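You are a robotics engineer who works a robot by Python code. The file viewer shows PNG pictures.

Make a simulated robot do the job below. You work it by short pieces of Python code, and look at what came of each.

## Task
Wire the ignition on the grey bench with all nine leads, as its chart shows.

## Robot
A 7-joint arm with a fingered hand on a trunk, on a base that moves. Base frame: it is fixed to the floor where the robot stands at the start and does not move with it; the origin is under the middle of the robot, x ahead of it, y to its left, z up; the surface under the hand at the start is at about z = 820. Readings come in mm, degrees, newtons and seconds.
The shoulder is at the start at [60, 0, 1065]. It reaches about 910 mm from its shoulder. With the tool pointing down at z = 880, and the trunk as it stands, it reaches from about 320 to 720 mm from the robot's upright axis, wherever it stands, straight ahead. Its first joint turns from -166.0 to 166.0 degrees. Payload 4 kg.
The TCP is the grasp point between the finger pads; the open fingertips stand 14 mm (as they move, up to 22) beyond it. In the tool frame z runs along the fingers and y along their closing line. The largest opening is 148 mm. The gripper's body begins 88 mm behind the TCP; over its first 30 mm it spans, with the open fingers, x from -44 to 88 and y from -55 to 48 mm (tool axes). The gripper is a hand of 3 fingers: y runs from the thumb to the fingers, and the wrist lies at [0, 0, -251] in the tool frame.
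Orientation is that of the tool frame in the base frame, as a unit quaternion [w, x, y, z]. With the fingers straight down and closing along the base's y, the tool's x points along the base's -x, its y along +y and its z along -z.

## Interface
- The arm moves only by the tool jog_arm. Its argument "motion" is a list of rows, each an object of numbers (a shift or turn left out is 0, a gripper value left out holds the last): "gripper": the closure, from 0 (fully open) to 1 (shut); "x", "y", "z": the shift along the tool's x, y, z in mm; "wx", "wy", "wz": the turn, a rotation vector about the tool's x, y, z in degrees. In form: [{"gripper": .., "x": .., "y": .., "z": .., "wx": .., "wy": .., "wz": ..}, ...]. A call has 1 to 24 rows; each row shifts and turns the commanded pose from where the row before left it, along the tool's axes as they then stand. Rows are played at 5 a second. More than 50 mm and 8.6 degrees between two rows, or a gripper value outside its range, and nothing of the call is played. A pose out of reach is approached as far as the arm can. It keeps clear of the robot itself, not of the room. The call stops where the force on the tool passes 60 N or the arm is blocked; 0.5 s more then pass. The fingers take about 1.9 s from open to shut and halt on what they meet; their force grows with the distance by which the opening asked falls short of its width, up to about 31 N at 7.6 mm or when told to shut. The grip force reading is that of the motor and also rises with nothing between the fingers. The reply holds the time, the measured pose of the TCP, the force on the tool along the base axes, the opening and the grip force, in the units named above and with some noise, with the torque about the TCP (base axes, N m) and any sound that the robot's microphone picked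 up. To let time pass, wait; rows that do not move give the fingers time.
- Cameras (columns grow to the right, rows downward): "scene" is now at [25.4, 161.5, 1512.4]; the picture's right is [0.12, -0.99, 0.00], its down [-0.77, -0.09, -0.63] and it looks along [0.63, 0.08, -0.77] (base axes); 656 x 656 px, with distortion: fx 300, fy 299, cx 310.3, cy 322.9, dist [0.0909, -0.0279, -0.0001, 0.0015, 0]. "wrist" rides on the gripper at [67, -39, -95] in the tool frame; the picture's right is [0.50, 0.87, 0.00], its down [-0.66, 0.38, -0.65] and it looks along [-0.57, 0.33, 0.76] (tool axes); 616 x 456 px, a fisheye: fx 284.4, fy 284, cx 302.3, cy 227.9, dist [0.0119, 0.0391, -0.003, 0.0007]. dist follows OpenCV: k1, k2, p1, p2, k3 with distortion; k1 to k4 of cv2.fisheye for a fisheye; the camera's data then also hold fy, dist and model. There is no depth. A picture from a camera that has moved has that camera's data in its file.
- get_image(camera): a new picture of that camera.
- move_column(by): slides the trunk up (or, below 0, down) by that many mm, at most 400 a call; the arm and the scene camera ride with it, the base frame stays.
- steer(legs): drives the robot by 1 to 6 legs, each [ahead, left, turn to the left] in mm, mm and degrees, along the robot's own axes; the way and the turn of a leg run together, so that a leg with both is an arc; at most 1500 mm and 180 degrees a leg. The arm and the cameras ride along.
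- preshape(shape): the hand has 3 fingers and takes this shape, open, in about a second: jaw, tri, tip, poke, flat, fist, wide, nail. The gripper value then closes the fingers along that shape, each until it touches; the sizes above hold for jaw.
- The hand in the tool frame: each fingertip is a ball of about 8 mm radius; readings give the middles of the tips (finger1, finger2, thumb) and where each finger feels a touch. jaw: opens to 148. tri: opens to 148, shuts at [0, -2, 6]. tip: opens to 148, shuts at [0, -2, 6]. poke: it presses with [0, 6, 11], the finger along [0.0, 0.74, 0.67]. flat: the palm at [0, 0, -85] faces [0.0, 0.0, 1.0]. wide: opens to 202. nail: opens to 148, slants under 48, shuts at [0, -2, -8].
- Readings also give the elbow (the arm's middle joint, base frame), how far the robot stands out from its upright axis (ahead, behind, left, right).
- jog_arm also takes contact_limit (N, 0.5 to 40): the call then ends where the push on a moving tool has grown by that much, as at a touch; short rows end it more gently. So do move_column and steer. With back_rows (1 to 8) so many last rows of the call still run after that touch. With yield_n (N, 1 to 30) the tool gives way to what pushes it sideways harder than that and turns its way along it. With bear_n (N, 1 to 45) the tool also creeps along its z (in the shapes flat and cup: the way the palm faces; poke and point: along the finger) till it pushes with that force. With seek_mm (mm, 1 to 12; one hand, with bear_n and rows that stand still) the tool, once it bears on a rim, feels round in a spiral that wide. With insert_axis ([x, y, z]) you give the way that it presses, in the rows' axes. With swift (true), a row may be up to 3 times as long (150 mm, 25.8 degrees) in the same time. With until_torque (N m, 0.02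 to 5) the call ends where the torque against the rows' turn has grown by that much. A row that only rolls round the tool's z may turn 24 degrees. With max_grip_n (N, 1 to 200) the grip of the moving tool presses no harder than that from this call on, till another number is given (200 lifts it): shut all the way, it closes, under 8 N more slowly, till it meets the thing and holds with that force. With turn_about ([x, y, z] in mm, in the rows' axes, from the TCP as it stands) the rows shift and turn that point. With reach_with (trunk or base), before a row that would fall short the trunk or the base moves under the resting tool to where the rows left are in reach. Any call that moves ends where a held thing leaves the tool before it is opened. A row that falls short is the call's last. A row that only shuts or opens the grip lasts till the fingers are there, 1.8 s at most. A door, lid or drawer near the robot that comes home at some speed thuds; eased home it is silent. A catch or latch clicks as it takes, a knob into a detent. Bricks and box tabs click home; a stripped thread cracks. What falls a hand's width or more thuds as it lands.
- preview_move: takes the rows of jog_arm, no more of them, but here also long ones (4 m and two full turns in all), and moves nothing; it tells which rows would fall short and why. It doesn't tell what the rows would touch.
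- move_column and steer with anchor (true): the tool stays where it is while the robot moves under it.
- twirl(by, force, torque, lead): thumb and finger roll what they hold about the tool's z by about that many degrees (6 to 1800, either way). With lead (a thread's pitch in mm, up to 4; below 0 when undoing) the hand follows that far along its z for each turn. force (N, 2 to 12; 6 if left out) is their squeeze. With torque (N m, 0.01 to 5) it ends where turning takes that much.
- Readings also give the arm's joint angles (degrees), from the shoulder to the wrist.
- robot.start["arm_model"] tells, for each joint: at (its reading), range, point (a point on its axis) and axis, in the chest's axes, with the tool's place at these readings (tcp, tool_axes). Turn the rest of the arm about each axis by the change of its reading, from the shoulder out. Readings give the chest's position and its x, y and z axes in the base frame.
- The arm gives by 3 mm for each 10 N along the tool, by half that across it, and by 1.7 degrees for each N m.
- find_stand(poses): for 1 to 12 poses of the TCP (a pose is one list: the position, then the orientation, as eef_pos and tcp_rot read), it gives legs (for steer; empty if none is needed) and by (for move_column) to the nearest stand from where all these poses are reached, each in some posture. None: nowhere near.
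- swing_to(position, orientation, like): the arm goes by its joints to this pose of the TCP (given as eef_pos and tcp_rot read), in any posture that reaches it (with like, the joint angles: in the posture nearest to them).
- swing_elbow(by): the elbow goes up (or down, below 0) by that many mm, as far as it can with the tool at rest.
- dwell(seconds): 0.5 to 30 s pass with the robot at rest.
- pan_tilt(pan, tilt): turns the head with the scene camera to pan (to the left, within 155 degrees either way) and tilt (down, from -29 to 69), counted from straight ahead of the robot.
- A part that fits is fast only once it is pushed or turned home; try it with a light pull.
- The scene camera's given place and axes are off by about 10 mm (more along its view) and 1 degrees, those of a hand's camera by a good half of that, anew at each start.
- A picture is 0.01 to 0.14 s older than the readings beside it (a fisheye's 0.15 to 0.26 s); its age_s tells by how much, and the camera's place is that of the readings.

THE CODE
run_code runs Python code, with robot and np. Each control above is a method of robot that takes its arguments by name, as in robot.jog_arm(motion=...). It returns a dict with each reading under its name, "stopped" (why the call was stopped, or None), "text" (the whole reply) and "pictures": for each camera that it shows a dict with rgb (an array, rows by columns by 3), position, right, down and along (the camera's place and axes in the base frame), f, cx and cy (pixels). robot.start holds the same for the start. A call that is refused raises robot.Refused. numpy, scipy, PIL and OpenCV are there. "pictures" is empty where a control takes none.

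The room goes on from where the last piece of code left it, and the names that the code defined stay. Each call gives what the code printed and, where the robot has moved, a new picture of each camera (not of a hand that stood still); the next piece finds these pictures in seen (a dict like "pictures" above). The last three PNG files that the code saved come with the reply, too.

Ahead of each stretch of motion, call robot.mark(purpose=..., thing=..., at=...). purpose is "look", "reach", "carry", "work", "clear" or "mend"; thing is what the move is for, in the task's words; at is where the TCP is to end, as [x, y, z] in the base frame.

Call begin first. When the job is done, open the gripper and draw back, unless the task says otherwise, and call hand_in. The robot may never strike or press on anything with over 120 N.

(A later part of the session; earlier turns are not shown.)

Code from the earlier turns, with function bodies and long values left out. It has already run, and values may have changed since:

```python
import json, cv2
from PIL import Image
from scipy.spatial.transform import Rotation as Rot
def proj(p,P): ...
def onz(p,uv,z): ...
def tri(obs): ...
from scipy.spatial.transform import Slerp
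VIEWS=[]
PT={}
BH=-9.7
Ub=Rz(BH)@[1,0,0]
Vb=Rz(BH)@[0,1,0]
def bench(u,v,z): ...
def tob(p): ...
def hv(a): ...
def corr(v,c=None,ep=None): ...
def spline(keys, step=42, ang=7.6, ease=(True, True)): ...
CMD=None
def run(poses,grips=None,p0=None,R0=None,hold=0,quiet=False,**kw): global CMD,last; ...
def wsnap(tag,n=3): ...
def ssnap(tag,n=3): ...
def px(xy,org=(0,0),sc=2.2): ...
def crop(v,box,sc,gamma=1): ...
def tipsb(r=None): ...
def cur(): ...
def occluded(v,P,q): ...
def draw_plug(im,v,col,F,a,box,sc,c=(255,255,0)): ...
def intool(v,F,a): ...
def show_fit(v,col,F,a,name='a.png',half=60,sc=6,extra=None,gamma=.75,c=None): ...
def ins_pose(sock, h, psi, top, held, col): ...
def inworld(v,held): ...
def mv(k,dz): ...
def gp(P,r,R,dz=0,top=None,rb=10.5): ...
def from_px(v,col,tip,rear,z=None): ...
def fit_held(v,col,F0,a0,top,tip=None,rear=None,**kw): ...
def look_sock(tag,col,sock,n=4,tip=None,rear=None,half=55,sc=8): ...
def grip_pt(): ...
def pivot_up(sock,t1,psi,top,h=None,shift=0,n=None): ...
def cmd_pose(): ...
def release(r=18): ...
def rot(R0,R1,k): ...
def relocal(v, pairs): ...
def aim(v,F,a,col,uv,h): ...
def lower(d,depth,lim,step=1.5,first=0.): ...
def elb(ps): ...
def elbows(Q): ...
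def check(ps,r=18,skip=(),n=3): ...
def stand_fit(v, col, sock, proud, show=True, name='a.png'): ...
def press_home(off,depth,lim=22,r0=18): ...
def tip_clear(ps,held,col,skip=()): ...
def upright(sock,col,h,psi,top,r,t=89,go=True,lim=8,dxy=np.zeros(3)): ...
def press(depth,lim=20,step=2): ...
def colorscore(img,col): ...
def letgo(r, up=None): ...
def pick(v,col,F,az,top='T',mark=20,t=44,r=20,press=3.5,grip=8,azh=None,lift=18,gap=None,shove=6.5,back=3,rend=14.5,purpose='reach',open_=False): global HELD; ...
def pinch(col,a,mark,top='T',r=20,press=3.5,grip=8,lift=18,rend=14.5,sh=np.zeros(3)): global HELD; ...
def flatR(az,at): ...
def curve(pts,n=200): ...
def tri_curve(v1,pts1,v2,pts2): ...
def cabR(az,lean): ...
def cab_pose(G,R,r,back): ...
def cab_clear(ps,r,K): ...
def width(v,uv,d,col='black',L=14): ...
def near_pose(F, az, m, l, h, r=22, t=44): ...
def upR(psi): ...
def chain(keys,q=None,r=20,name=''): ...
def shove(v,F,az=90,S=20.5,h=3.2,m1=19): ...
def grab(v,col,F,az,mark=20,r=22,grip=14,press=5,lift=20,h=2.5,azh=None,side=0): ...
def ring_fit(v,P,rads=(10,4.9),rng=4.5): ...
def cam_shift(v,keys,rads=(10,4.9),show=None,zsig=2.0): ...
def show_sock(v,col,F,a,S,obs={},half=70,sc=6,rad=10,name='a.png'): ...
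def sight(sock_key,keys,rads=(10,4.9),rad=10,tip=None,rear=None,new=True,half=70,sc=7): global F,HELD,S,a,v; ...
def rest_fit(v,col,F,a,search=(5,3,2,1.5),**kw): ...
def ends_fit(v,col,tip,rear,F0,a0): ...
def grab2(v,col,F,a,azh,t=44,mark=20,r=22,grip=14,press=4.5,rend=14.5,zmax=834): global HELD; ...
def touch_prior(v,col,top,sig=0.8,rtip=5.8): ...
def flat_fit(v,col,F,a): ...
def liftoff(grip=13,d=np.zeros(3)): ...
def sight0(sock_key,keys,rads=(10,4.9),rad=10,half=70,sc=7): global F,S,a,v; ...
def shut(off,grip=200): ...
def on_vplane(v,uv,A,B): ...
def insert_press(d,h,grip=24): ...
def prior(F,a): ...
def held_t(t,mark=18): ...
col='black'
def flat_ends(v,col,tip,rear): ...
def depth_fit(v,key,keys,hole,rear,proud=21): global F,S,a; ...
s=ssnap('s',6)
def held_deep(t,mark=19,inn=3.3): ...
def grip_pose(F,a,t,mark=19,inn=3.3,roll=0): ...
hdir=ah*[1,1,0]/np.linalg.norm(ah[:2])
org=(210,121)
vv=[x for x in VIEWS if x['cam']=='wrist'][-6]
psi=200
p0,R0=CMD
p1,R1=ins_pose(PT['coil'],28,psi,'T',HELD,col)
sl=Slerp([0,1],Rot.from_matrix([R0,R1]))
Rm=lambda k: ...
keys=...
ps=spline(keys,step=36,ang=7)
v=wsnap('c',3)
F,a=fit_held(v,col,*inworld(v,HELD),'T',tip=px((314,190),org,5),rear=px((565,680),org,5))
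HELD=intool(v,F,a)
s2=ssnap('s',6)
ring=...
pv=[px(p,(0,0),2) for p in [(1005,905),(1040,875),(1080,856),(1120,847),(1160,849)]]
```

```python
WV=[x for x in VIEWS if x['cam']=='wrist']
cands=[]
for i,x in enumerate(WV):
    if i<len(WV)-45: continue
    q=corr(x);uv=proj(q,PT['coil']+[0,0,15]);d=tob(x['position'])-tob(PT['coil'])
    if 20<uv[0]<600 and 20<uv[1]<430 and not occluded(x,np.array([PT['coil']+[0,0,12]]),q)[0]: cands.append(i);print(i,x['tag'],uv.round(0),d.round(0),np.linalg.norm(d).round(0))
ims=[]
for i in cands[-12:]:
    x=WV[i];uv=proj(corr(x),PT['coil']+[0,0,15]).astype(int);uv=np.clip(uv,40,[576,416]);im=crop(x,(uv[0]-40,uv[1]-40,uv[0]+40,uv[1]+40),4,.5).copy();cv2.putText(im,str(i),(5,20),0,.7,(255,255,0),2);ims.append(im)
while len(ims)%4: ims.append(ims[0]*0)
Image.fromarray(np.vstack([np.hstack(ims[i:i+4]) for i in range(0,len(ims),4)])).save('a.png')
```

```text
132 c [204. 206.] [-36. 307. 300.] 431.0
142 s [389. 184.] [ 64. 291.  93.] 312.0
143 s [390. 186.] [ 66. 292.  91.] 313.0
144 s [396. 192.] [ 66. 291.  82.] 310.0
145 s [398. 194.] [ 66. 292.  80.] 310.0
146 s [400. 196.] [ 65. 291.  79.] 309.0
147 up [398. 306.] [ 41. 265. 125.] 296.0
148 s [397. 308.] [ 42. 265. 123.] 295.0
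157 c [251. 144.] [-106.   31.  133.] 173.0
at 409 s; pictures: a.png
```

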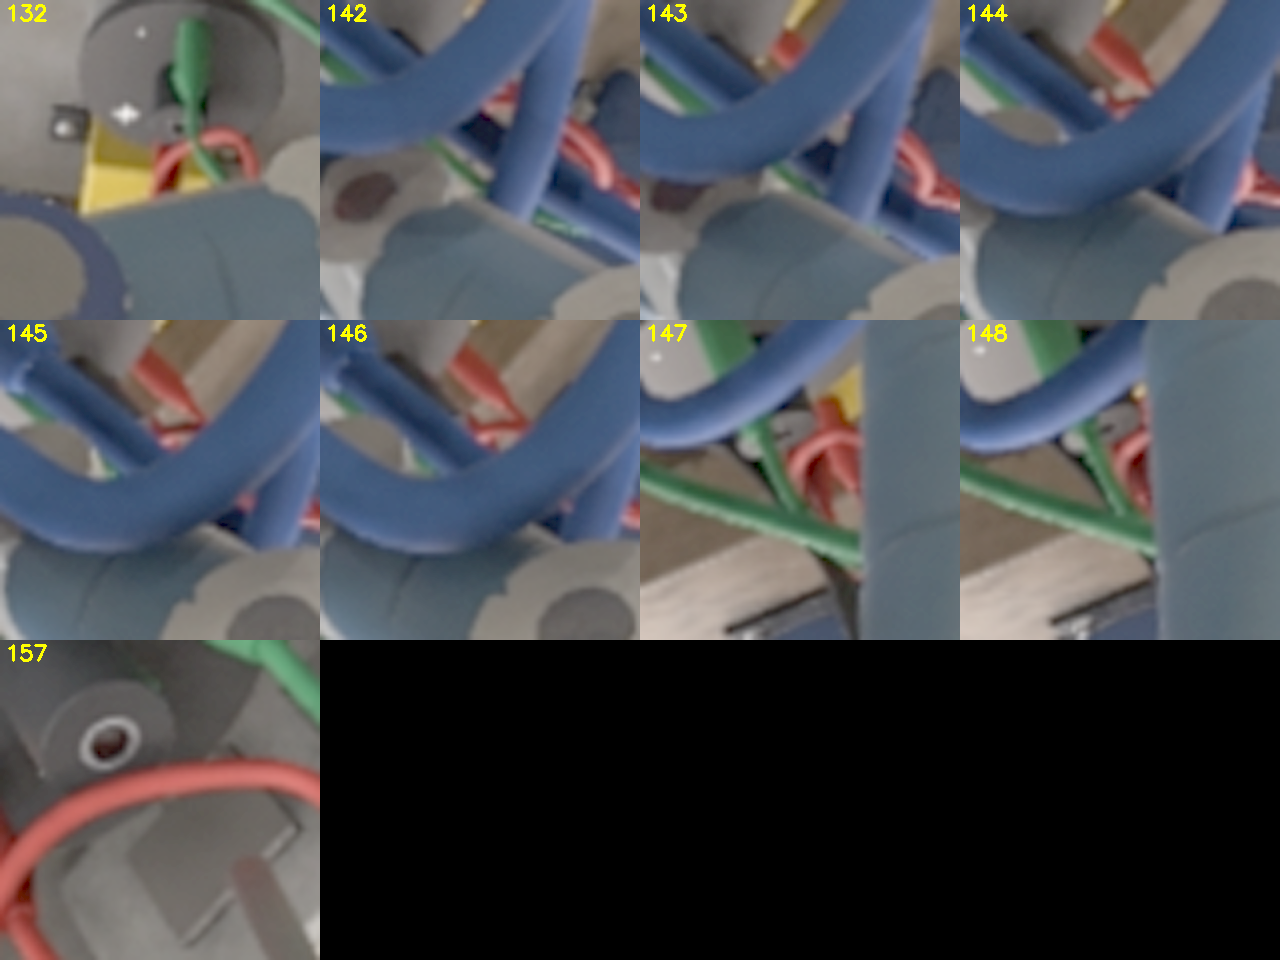

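```python
x1,x2=WV[132],WV[147]
def marks(x,box,sc,pts,colr=(0,255,255)):
    im=crop(x,box,sc,.5).copy()
    for p in pts:
        uv=(proj(corr(x),p)-box[:2]+.5)*sc-.5;cv2.circle(im,tuple(np.round(uv).astype(int)),3,colr,-1)
    return im
axis=[PT['coil']+[0,0,h] for h in (0,10,20,30)]
Image.fromarray(np.hstack([marks(x1,np.array([190,180,240,230]),13,axis),marks(x2,np.array([375,280,425,330]),13,axis)])).save('a.png')
Image.fromarray(marks(v,np.array([190,100,320,220]),8,axis)).save('b.png')
```

```text
at 409 s; pictures: a.png, b.png
```

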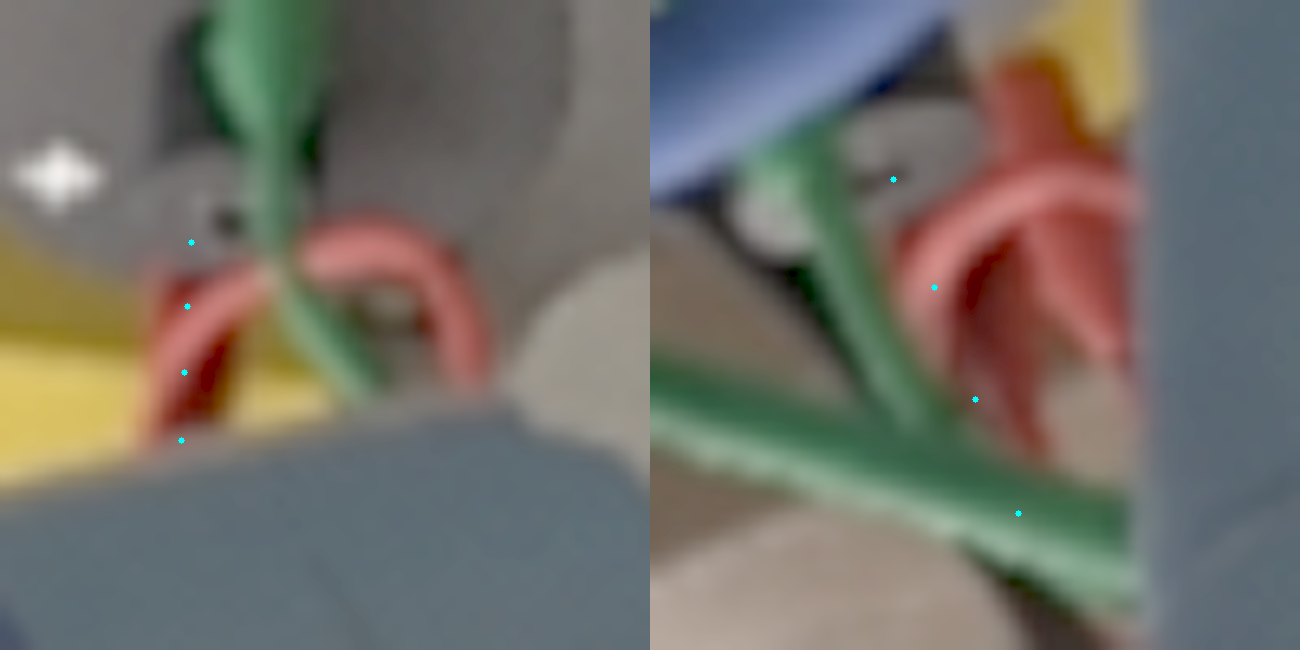

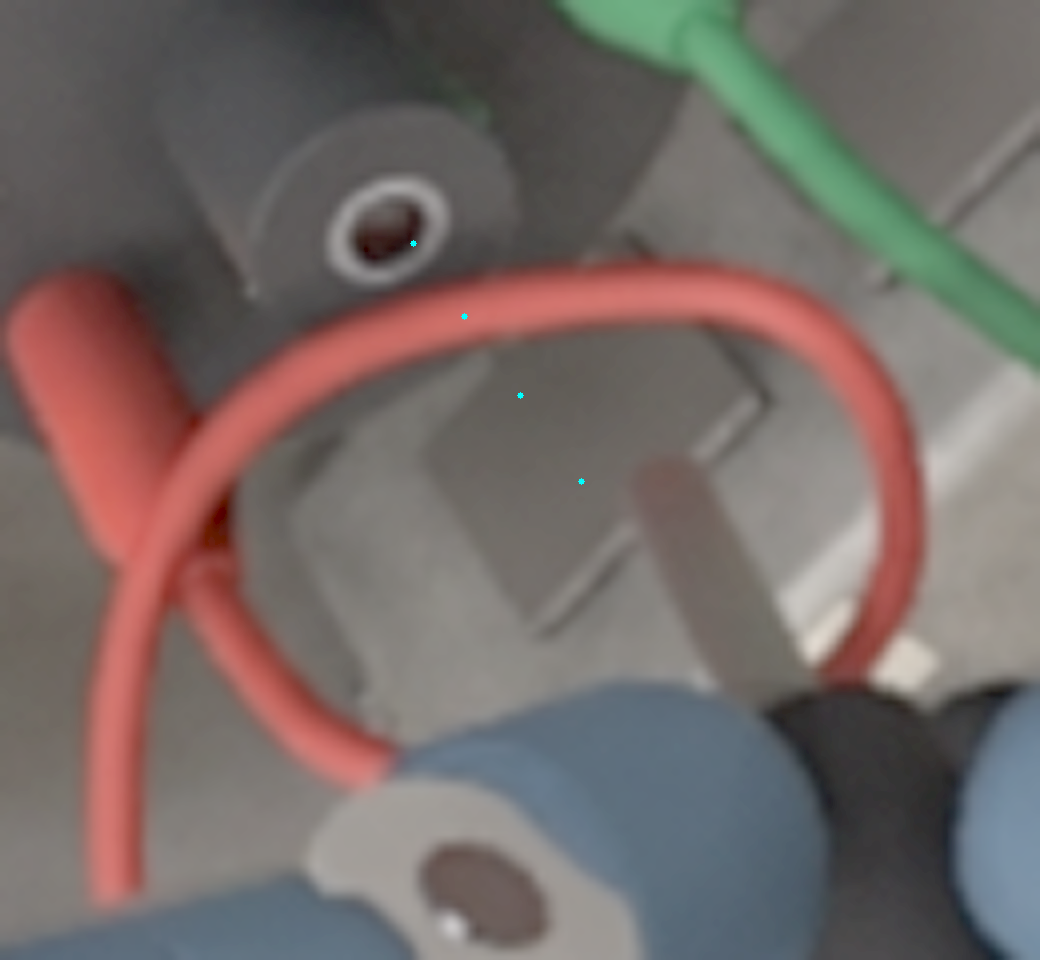

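```python
o=(190,100);dv=(np.array([413,243])-[388,230])/8
rv=[px(p,o,8)+dv for p in [(115,850),(120,680),(150,550),(215,440),(300,368),(400,322),(520,300),(650,290),(760,300),(850,365),(900,470),(895,590),(850,670)]]
d1=(np.array([191,242])-[237,220])/13
r1=[px(p,(190,180),13)+d1 for p in [(152,430),(165,360),(210,305),(275,268),(360,245),(420,262),(455,315),(470,380)]]
d2=(np.array([893,179])-[874,178])/13
r2=[px((p[0]-650,p[1]),(375,280),13)+d2 for p in [(935,380),(922,310),(940,250),(1000,200),(1060,185),(1130,197)]]
K1=tri_curve(v,rv[2:11],x1,r1);K2=tri_curve(v,rv[3:10],x2,r2);print(tob(PT['coil']))
```

```text
[211. 170.] -> [ 391.3 -166.7  890.2] miss 0.0 j 169
[220. 156.] -> [ 349.3 -132.4  938. ] miss 0.0 j 24
[230. 147.] -> [ 371.1 -133.   913.9] miss 0.0 j 116
[243. 141.] -> [ 361.1 -119.6  931.4] miss 0.0 j 88
[258. 139.] -> [ 366.1 -112.3  934.4] miss 0.0 j 110
[274. 137.] -> [ 347.7 -100.3  962.3] miss 0.0 j 37
[288. 139.] -> [345.7 -95.1 971.5] miss 0.0 j 23
[299. 147.] -> [377.1 -97.9 953.5] miss 0.1 j 166
[305. 160.] -> [ 379.9 -100.5  961.8] miss 0.0 j 197
[220. 156.] -> [ 351.5 -133.6  935.3] miss 0.0 j 31
[230. 147.] -> [ 355.4 -126.3  933.1] miss 0.6 j 70
[243. 141.] -> [ 356.7 -118.2  936.7] miss 0.5 j 70
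[258. 139.] -> [ 363.1 -111.5  937.6] miss 0.0 j 113
[274. 137.] -> [ 368.8 -104.4  941.3] miss 0.0 j 149
[288. 139.] -> [373.4 -99.3 945.9] miss 0.0 j 184
[299. 147.] -> [376.7 -97.  950.7] miss 5.4 j 199
[ 355.29 -114.36  929.82]
at 409 s; pictures: none, as the robot has not moved
```

```python
RING=np.array([bench(*x) for x in [(356,-143,940),(358,-142,952),(365,-137,966),(374,-124,974),(380,-108,970),(379,-98,956),(374,-99,946),(365,-110,938),(357,-120,935),(351,-133,936),(347,-148,944)]])
sh,obs=cam_shift(v,['coil'],(4.8,3.4)) if False else (None,None)
Sc=onz(corr(v),px((388,230),(190,100),8),PT['coil'][2]);print(tob(Sc))
p0,R0=v['tcp'],v['R'];p1,R1=ins_pose(Sc+3.5*hv(BH+145),6,203,'T',HELD,col)
ps=spline([(p0,R0),(p1+[0,0,10]+2*hv(BH+145),R1),(p1,R1)],step=10,ang=5);check(ps,14)
p2,R2=ins_pose(Sc,-30,203,'T',HELD,col);print(cab_clear([(p2+[0,0,h],R2) for h in (30,25,20,15,10,5,0)],14,RING))
robot.mark(purpose='carry',thing='black lead to the centre of the coil',at=list(p1))
run(ps,None,p0,R0,hold=2)
v=wsnap('c',4);show_fit(v,col,*inworld(v,HELD),half=70,sc=7,gamma=.5,c=np.array([280,185]));
```

```text
[ 352.62 -114.49  929.82]
n 4 q end [ 26.  25.   7.  98.  23.  40. -60.   0.] qmin [ 26.  22.   7.  98.  23.  36. -66.] qmax [ 31.  25.  10. 102.  32.  40. -59.   0.] pole min 391.0 end 395.0 elbow [ 354.  156. 1356.]
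[('plplus', (34.1, 3, 0)), ('plminus', (35.7, 3, 8)), ('twcoil', (37.2, 3, 0))]
[3.0, 2.0, 1.0, -1.0, -1.0, -0.0, -4.0]
t 410.4 stop None p [715.8  40.9 985.4] F [1.0, -0.2, -0.1] M [-0.04, -0.01, 0.02] w 19.4 ff 14.9 tips [[11.6, 7.7, 2.6], [-10.6, 6.4, 4.4], [0.9, -11.9, 2.3]] q [26, 24, 7, 99, 23, 40, -60] {'mean force': [-0.3, -0.24, -0.39], 'touch': [[8.2, 4.5, 3.3], [-6.3, 5.6, 3.0], [0.8, -7.8, 5.4]]}
   err [-2.4  1.  -0.5] [0.03 0.01 0.23]
box (np.int64(210), np.int64(115), np.int64(350), np.int64(255)) sc 7
at 410 s; pictures: scene, wrist, a.png
```

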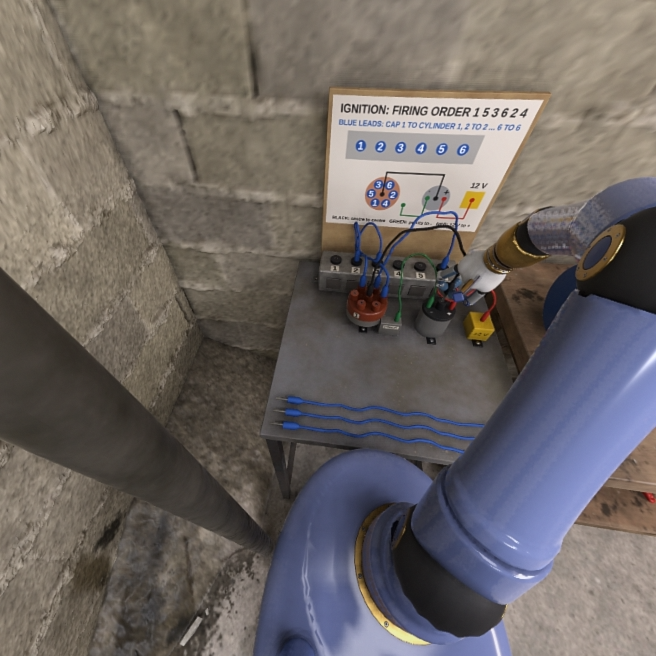

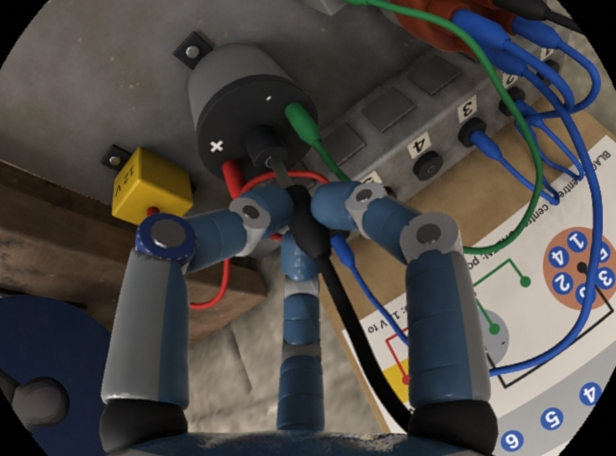

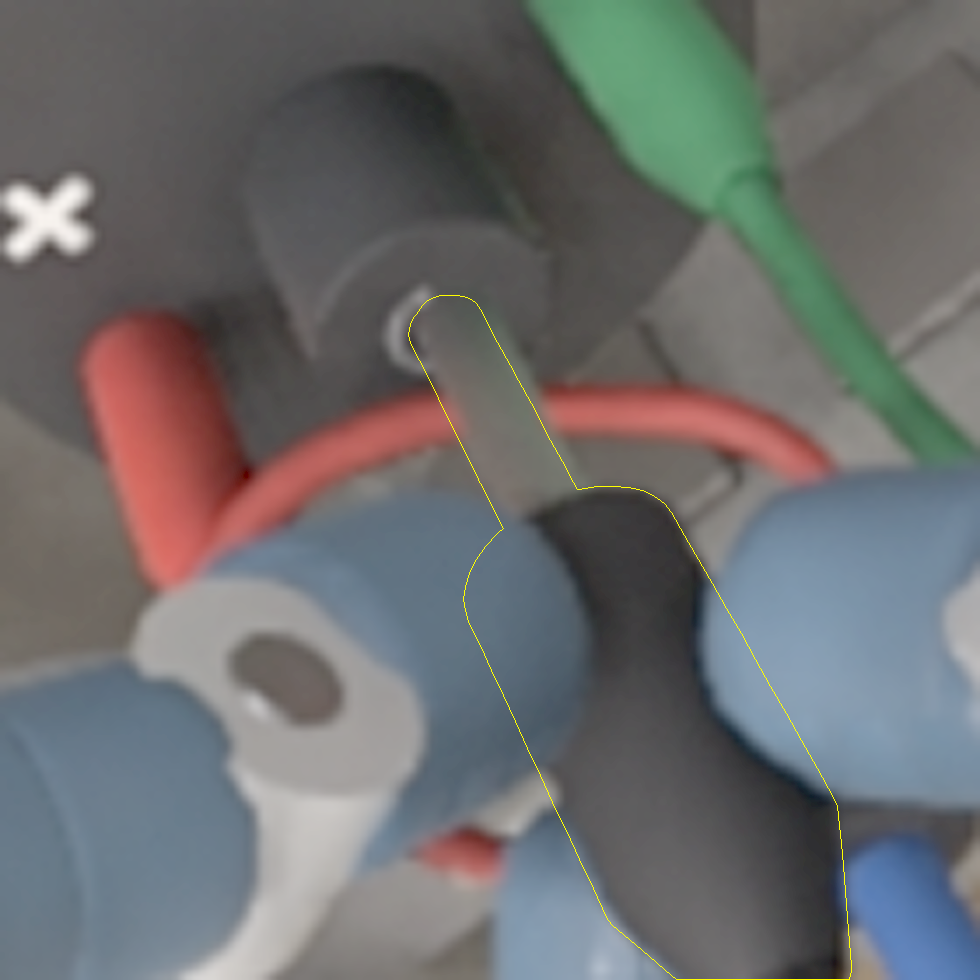

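```python
vprev=WV[157];org=(210,115)
uvS=px((432,323),org,7)
T=tri([(corr(vprev),px((388,230),(190,100),8)),(corr(v),uvS)]);print(tob(T[0]),T[1:])
S=onz(corr(v),uvS,PT['coil'][2]);F,a=inworld(v,HELD);print(tob(S),'tip-S',tob(F+30*a)-tob(S),a)
box=np.array([240,135,310,205]);im=crop(v,box,13,.45).copy()
for r_ in (3.4,4.8,10):
    C=np.array([S+r_*hv(k) for k in range(0,361,10)]);uv=(proj(corr(v),C)-box[:2]+.5)*13-.5;cv2.polylines(im,[np.round(uv).astype(np.int32)],False,(0,255,0),1)
Image.fromarray(im).save('a.png')
r3=[px(p,org,7) for p in [(210,550),(270,485),(340,442),(420,417),(560,407),(650,408),(740,422),(810,465)]]
K=tri_curve(vprev,[p-dv for p in rv[3:9]],v,r3)
```

```text
[ 351.4  -114.13  931.33] ([array([-0.1,  0. ]), array([ 0.1, -0. ])],)
[ 352.71 -114.61  929.82] tip-S [-5.54  2.71  5.52] [-0.  0. -1.]
[216. 155.] -> [ 343.2 -130.6  942.2] miss 0.0 j 22
[227. 146.] -> [ 345.5 -123.2  941.5] miss 0.0 j 52
[240. 140.] -> [ 347.2 -115.8  944.4] miss 0.0 j 82
[255. 137.] -> [ 353.1 -109.6  945.6] miss 0.1 j 115
[271. 136.] -> [ 363.9 -104.4  943.3] miss 0.1 j 149
[285. 137.] -> [370.9 -99.7 945.4] miss 0.0 j 179
at 410 s; pictures: a.png
```

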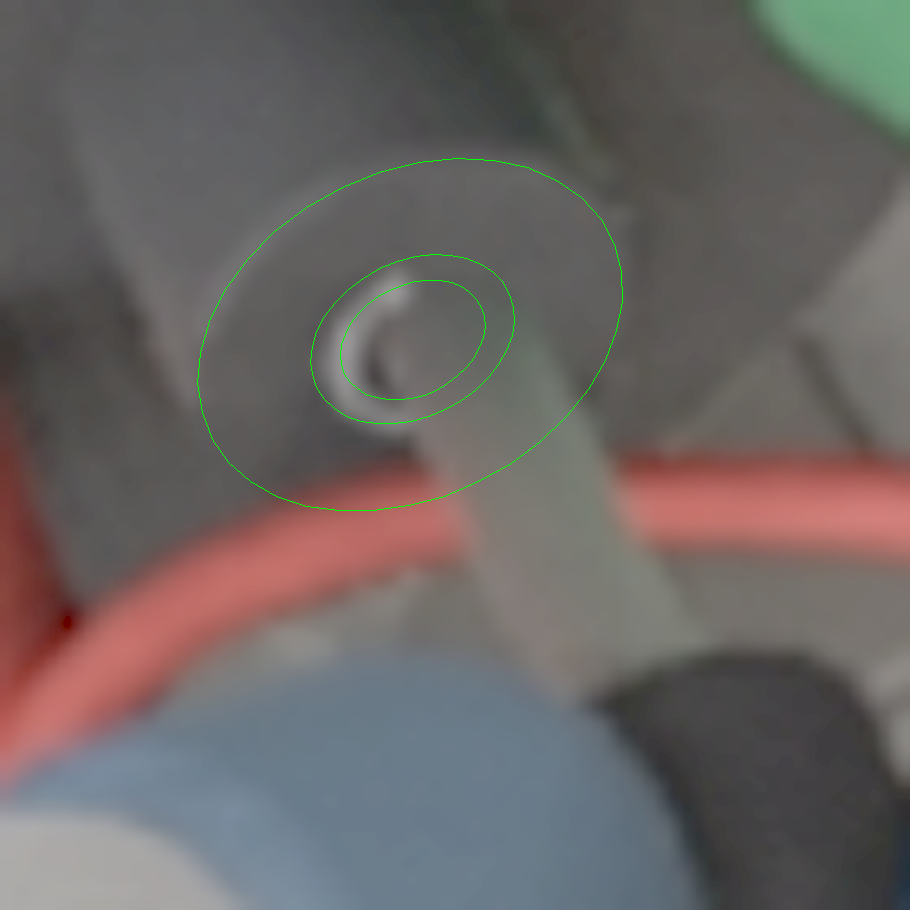

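```python
p0,R0=CMD;d=4.9*Ub-2.4*Vb
run([(p0+.5*d-[0,0,1.5],R0),(p0+d-[0,0,2],R0)],hold=2)
v=wsnap('c',4);F,a=inworld(v,HELD)
def show_coil(v,S,box=np.array([240,135,310,205]),sc=13,name='a.png'):
    im=crop(v,box,sc,.45).copy()
    for r_ in (4.8,10):
        C=np.array([S+r_*hv(k) for k in range(0,361,10)]);uv=(proj(corr(v),C)-box[:2]+.5)*sc-.5;cv2.polylines(im,[np.round(uv).astype(np.int32)],False,(0,255,0),1)
    uv=(proj(corr(v),np.array([S,S+[0,0,40]]))-box[:2]+.5)*sc-.5;cv2.polylines(im,[np.round(uv).astype(np.int32)],False,(0,255,0),1)
    draw_plug(im,v,col,*inworld(v,HELD),box,sc);Image.fromarray(im).save(name)
show_coil(v,S);print('tip-S',tob(F+30*a)-tob(S));Image.fromarray(crop(v,(210,115,350,255),7,.5)).save('b.png')
```

```text
t 411.3 stop None p [720.3  38.4 984.8] F [1.3, -0.3, -0.3] M [0.02, -0.01, 0.0] w 19.7 ff 14.6 tips [[11.6, 7.7, 2.6], [-10.6, 6.4, 4.4], [0.9, -11.9, 2.3]] q [26, 25, 7, 98, 23, 40, -59] {'mean force': [0.09, -0.2, -0.61], 'touch': [[8.3, 5.3, 3.2], [-6.1, 6.1, 2.6], [1.2, -7.0, 6.7]]}
   err [-2.3  1.7  0.9] [-0.1   0.07  0.21]
tip-S [-0.68  0.89  4.94]
at 411 s; pictures: scene, wrist, a.png, b.png
```

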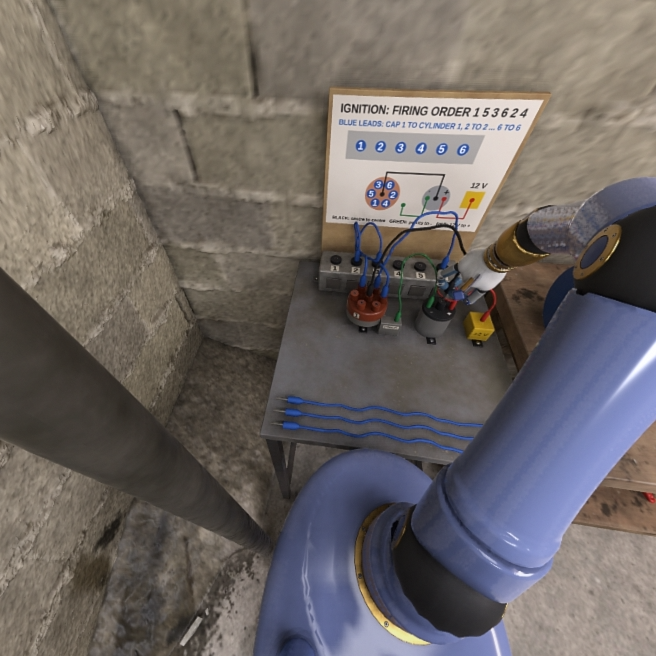

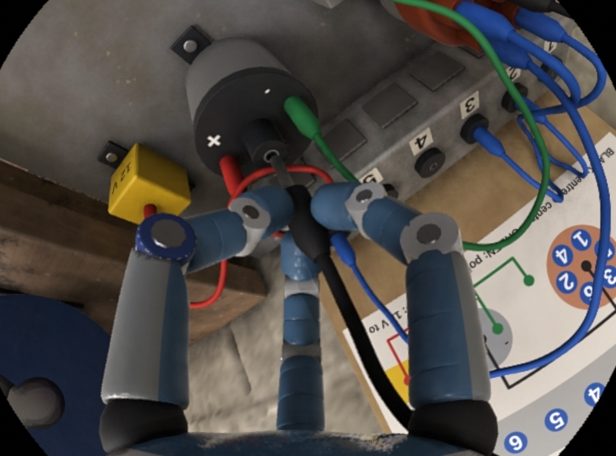

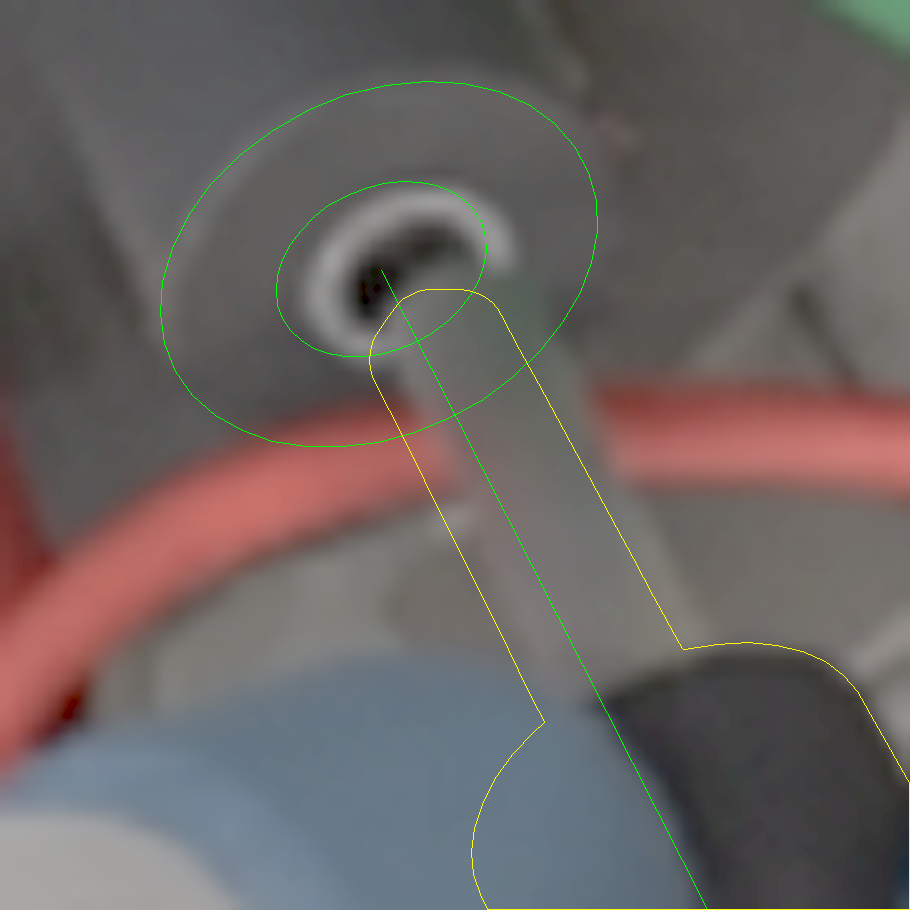

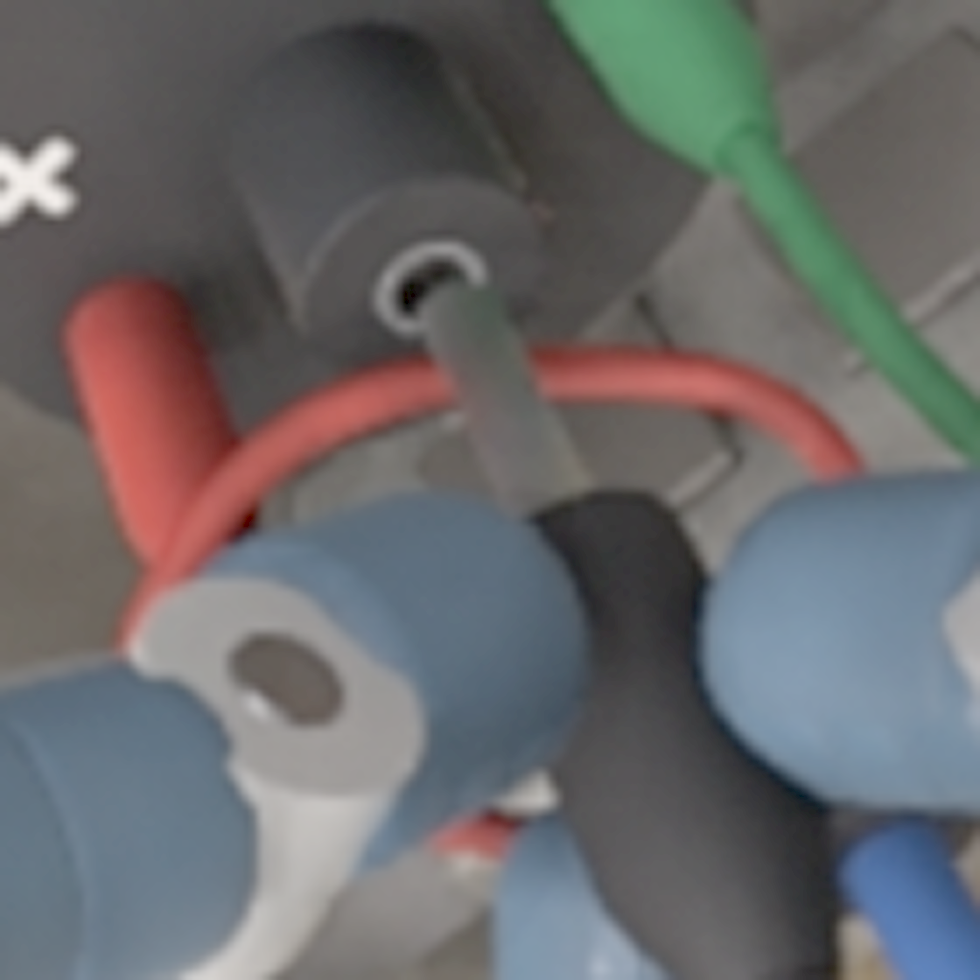

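```python
F,a=fit_held(v,col,*inworld(v,HELD),'T',tip=px((460,295),(240,135),13),rear=px((565,680),(210,121),5));HELD=intool(v,F,a)
S=onz(corr(v),px((409,277),(240,135),13),PT['coil'][2]+.7);show_coil(v,S);print('tip-S',tob(F+30*a)-tob(S),a)
show_fit(v,col,F,a,name='b.png',half=80,sc=5,gamma=.5,c=np.array([290,201]));
```

```text
(74, 0.39) F_tool [ 1.  -5.7 19. ] t 64.2 skew -2.2 marks [20.1, 18.8, 12.3] dist [12.4, 11.8, 12.9]
tip-S [-1.9   1.78  4.73] [-0.    0.03 -1.  ]
box (np.int64(210), np.int64(121), np.int64(370), np.int64(281)) sc 5
at 411 s; pictures: a.png, b.png
```

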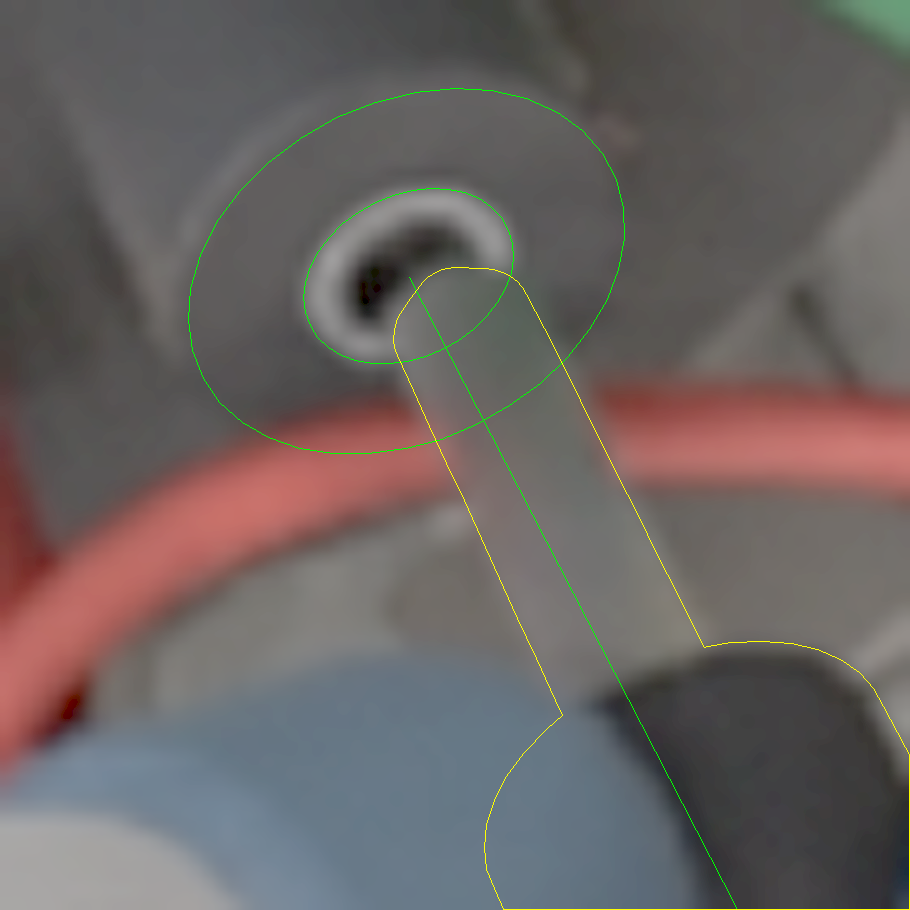

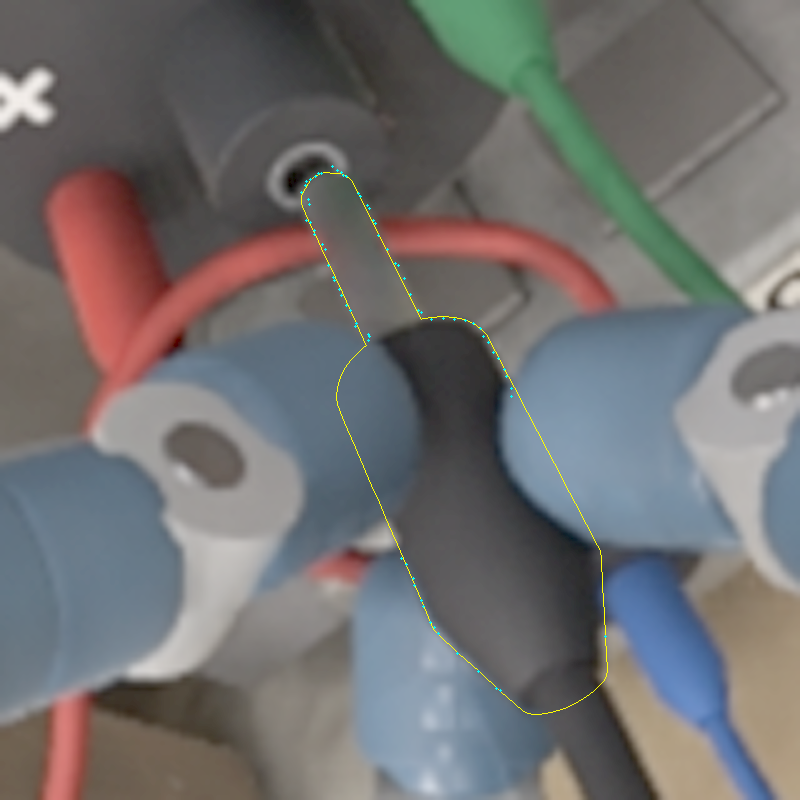

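```python
robot.mark(purpose='work',thing='black lead: put the pin into the coil',at=list(v['tcp']-[0,0,16]))
lower(1.4*Ub-1.5*Vb,20,4,step=2)
v=wsnap('s',4);Image.fromarray(crop(v,(210,115,350,255),7,.45)).save('b.png')
```

```text
t 414.1 stop stopped in row 11: the force on the tool changed by as much as was asked; the commanded pose now lies on the row's line, as far along as the tool got p [721.8  36.  968.2] F [0.1, -0.9, 1.5] M [-0.04, 0.02, 0.03] w 18.0 ff 15.0 tips [[13.0, 7.4, 3.9], [-10.6, 6.4, 4.4], [-0.5, -12.1, 4.2]] q [27, 27, 7, 98, 23, 38, -61] {'touch': [[9.7, 5.3, 3.0], [-6.1, 5.0, 2.3], [0.8, -7.0, 6.2]], 'stopped in row 11': "the force on the tool changed by as much as was asked; the commanded pose now lies on the row's line, as far along as the tool got"}
   err [-0.1 -0.3  3.4] [-0.02 -0.12  0.06]
moved [  1.   -1.6 -16.6]
at 414 s; pictures: scene, wrist, b.png
```

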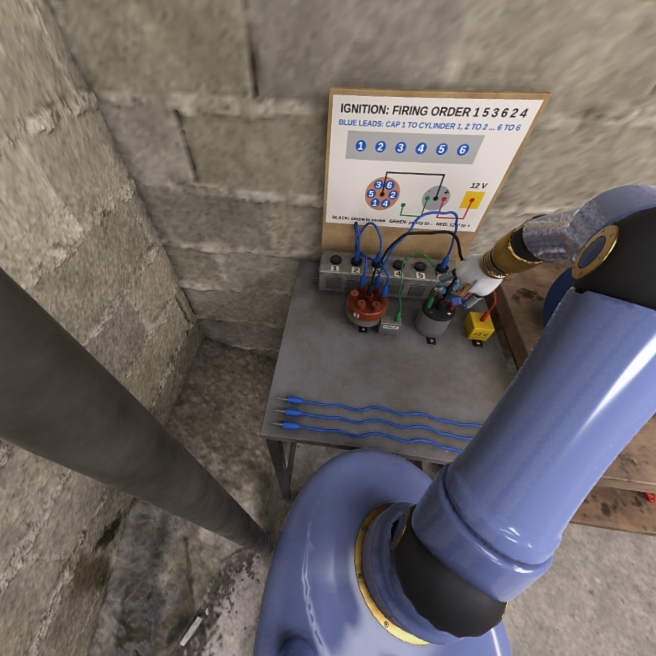

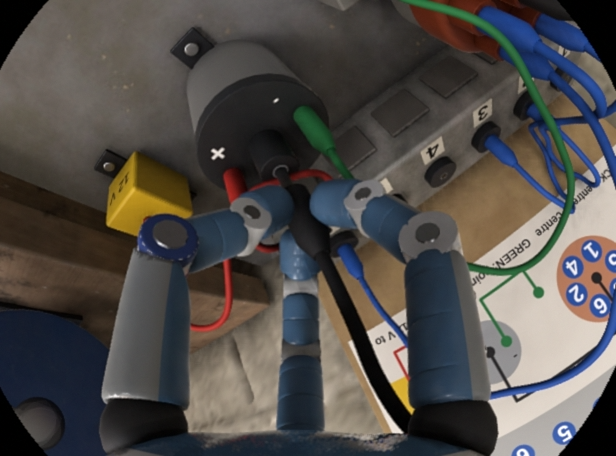

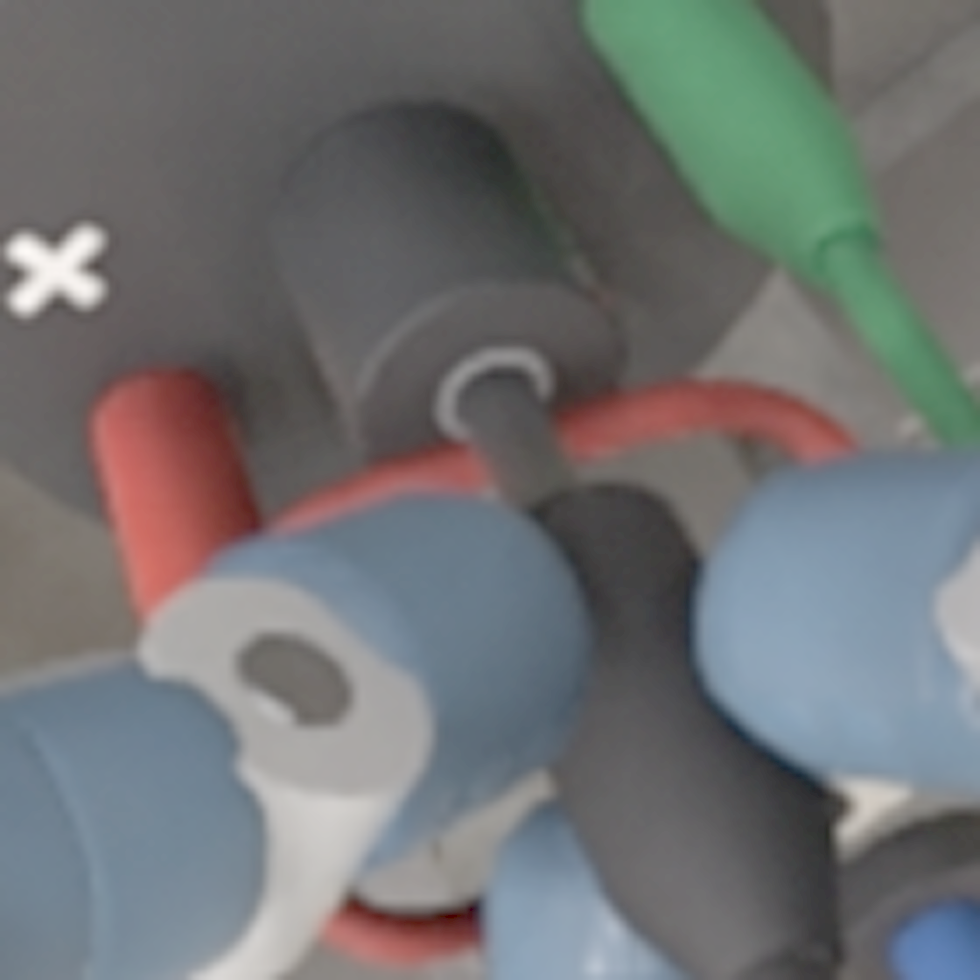

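```python
robot.mark(purpose='work',thing='black lead: press the plug into the coil',at=list(v['tcp']-[0,0,18]))
p1,R0=cmd_pose();pa=cur()[0]
run([(p1-[0,0,2.5*(i+1)],R0) for i in range(5)],[1]*5,p1,R0,contact_limit=20,max_grip_n=24,hold=1);print('moved',cur()[0]-pa)
v=wsnap('s',4);Image.fromarray(crop(v,(210,115,370,275),6,.45)).save('b.png')
s=ssnap('s',6);Image.fromarray(crop(s,(410,265,500,335),11,.6)).save('a.png')
```

```text
t 415.4 stop None p [721.8  36.5 960.7] F [0.0, -1.0, 9.4] M [-0.02, 0.05, -0.02] w 17.5 ff 24.5 tips [[13.0, 7.4, 3.9], [-9.9, 6.8, 3.5], [0.5, -9.6, 3.7]] q [27, 27, 8, 99, 24, 36, -61] {'touch': [[9.6, 4.4, 3.3], [-6.5, 5.8, 2.9], [2.0, -6.6, 5.3]]}
   err [-0.8 -0.   5. ] [-0.   -0.25 -0.05]
moved [ 0.11  0.4  -7.5 ]
at 415 s; pictures: scene, wrist, b.png, a.png
```

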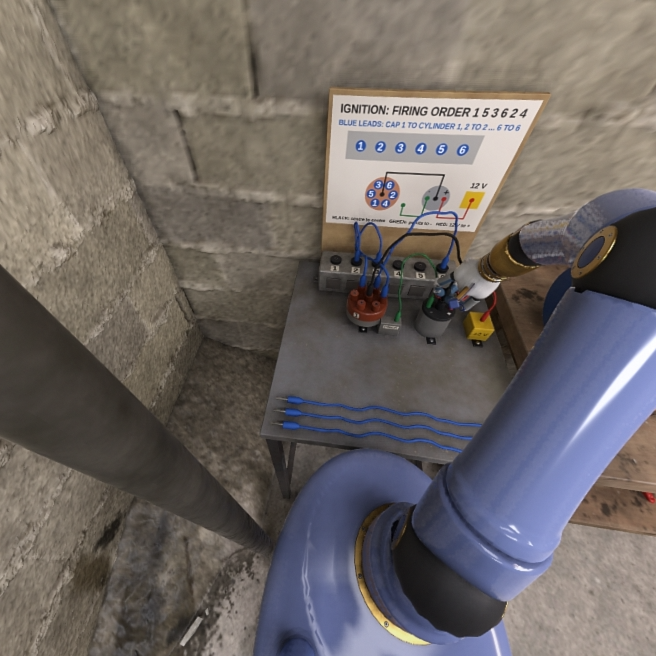

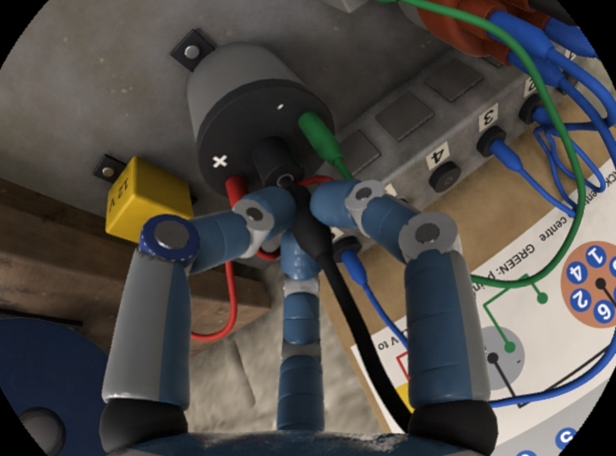

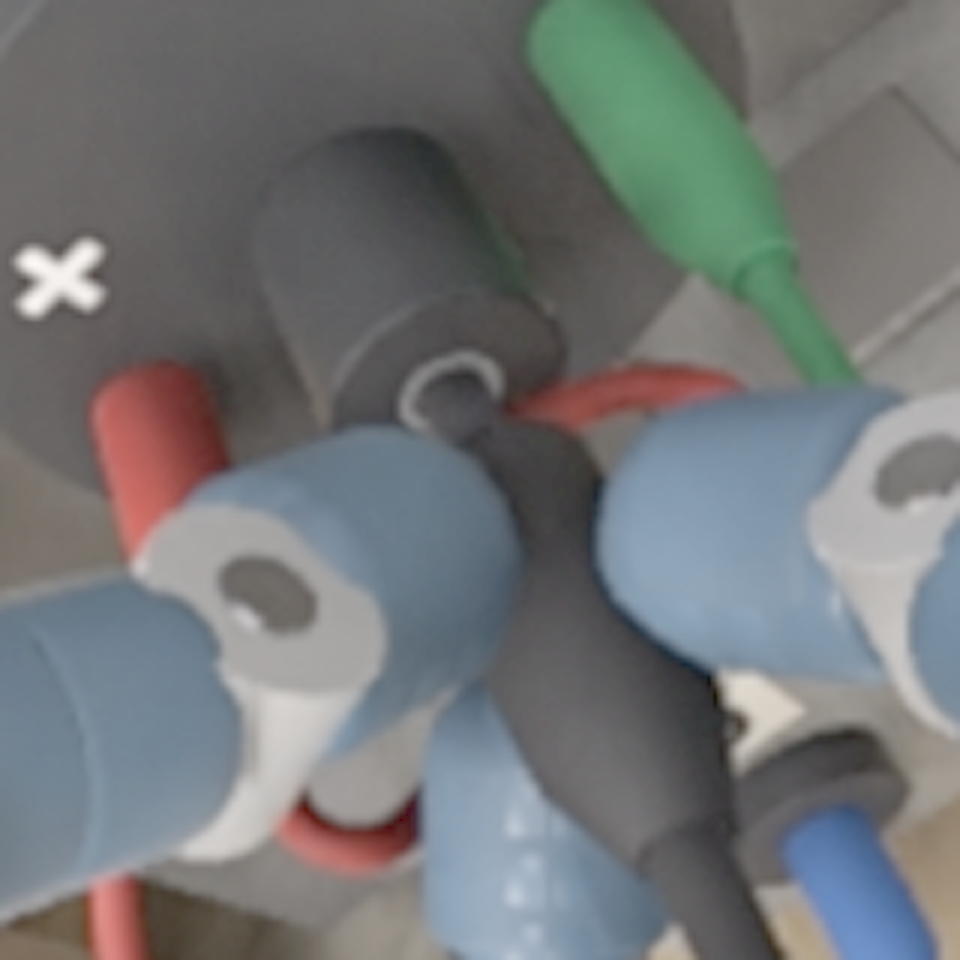

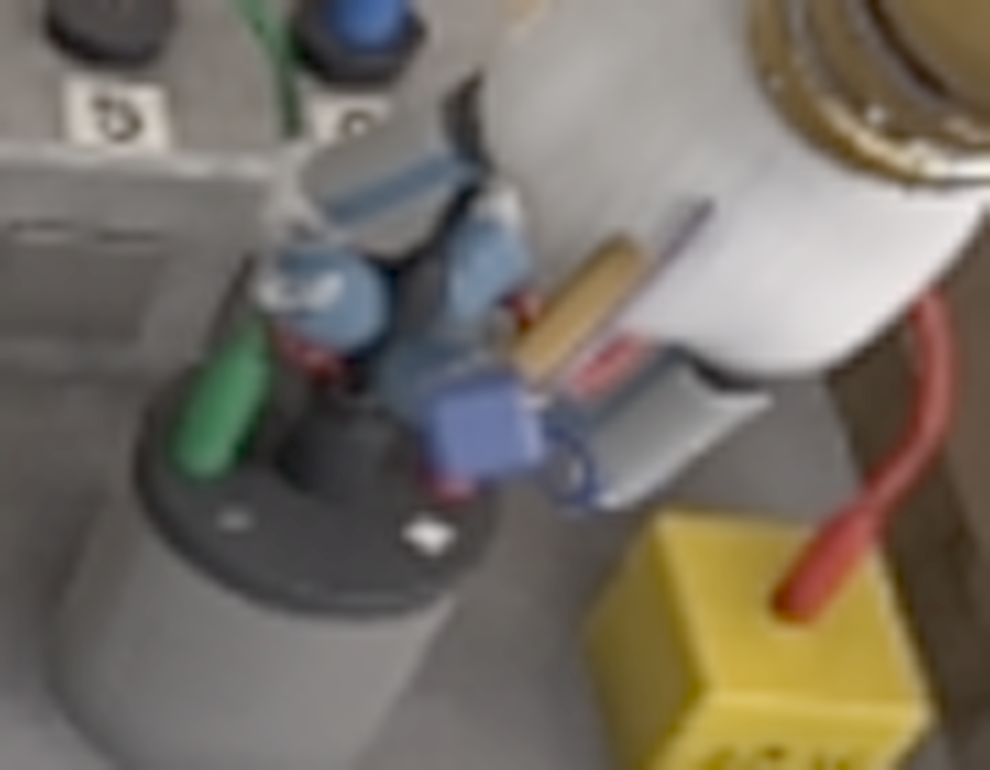

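```python
p1,R0=cmd_pose();pa=cur()[0]
run([(p1-[0,0,2.5*(i+1)],R0) for i in range(3)],None,p1,R0,contact_limit=10,hold=1);print('moved',cur()[0]-pa)
v=wsnap('s',4);Image.fromarray(crop(v,(210,115,370,275),6,.45)).save('b.png')
F,a=inworld(v,HELD);print(tob(F),tipsb())
```

```text
t 416.4 stop None p [721.7  34.7 953.4] F [-0.2, -0.2, 11.4] M [0.04, 0.04, 0.01] w 17.6 ff 23.5 tips [[13.0, 8.4, 4.2], [-9.9, 6.8, 3.5], [0.5, -9.6, 3.7]] q [27, 28, 8, 99, 24, 36, -62] {'touch': [[8.4, 5.6, 3.1], [-5.7, 6.0, 2.7], [0.7, -6.2, 4.2]]}
   err [-0.3 -1.1  5. ] [-0.06 -0.07  0.01]
moved [-0.53 -1.15 -6.81]
[ 353.9  -116.41  933.91] [array([ 354.7, -102.7,  953.2]), array([ 362.1, -124.5,  953.5]), array([ 344.6, -120.8,  945.9])]
at 416 s; pictures: scene, wrist, b.png
```

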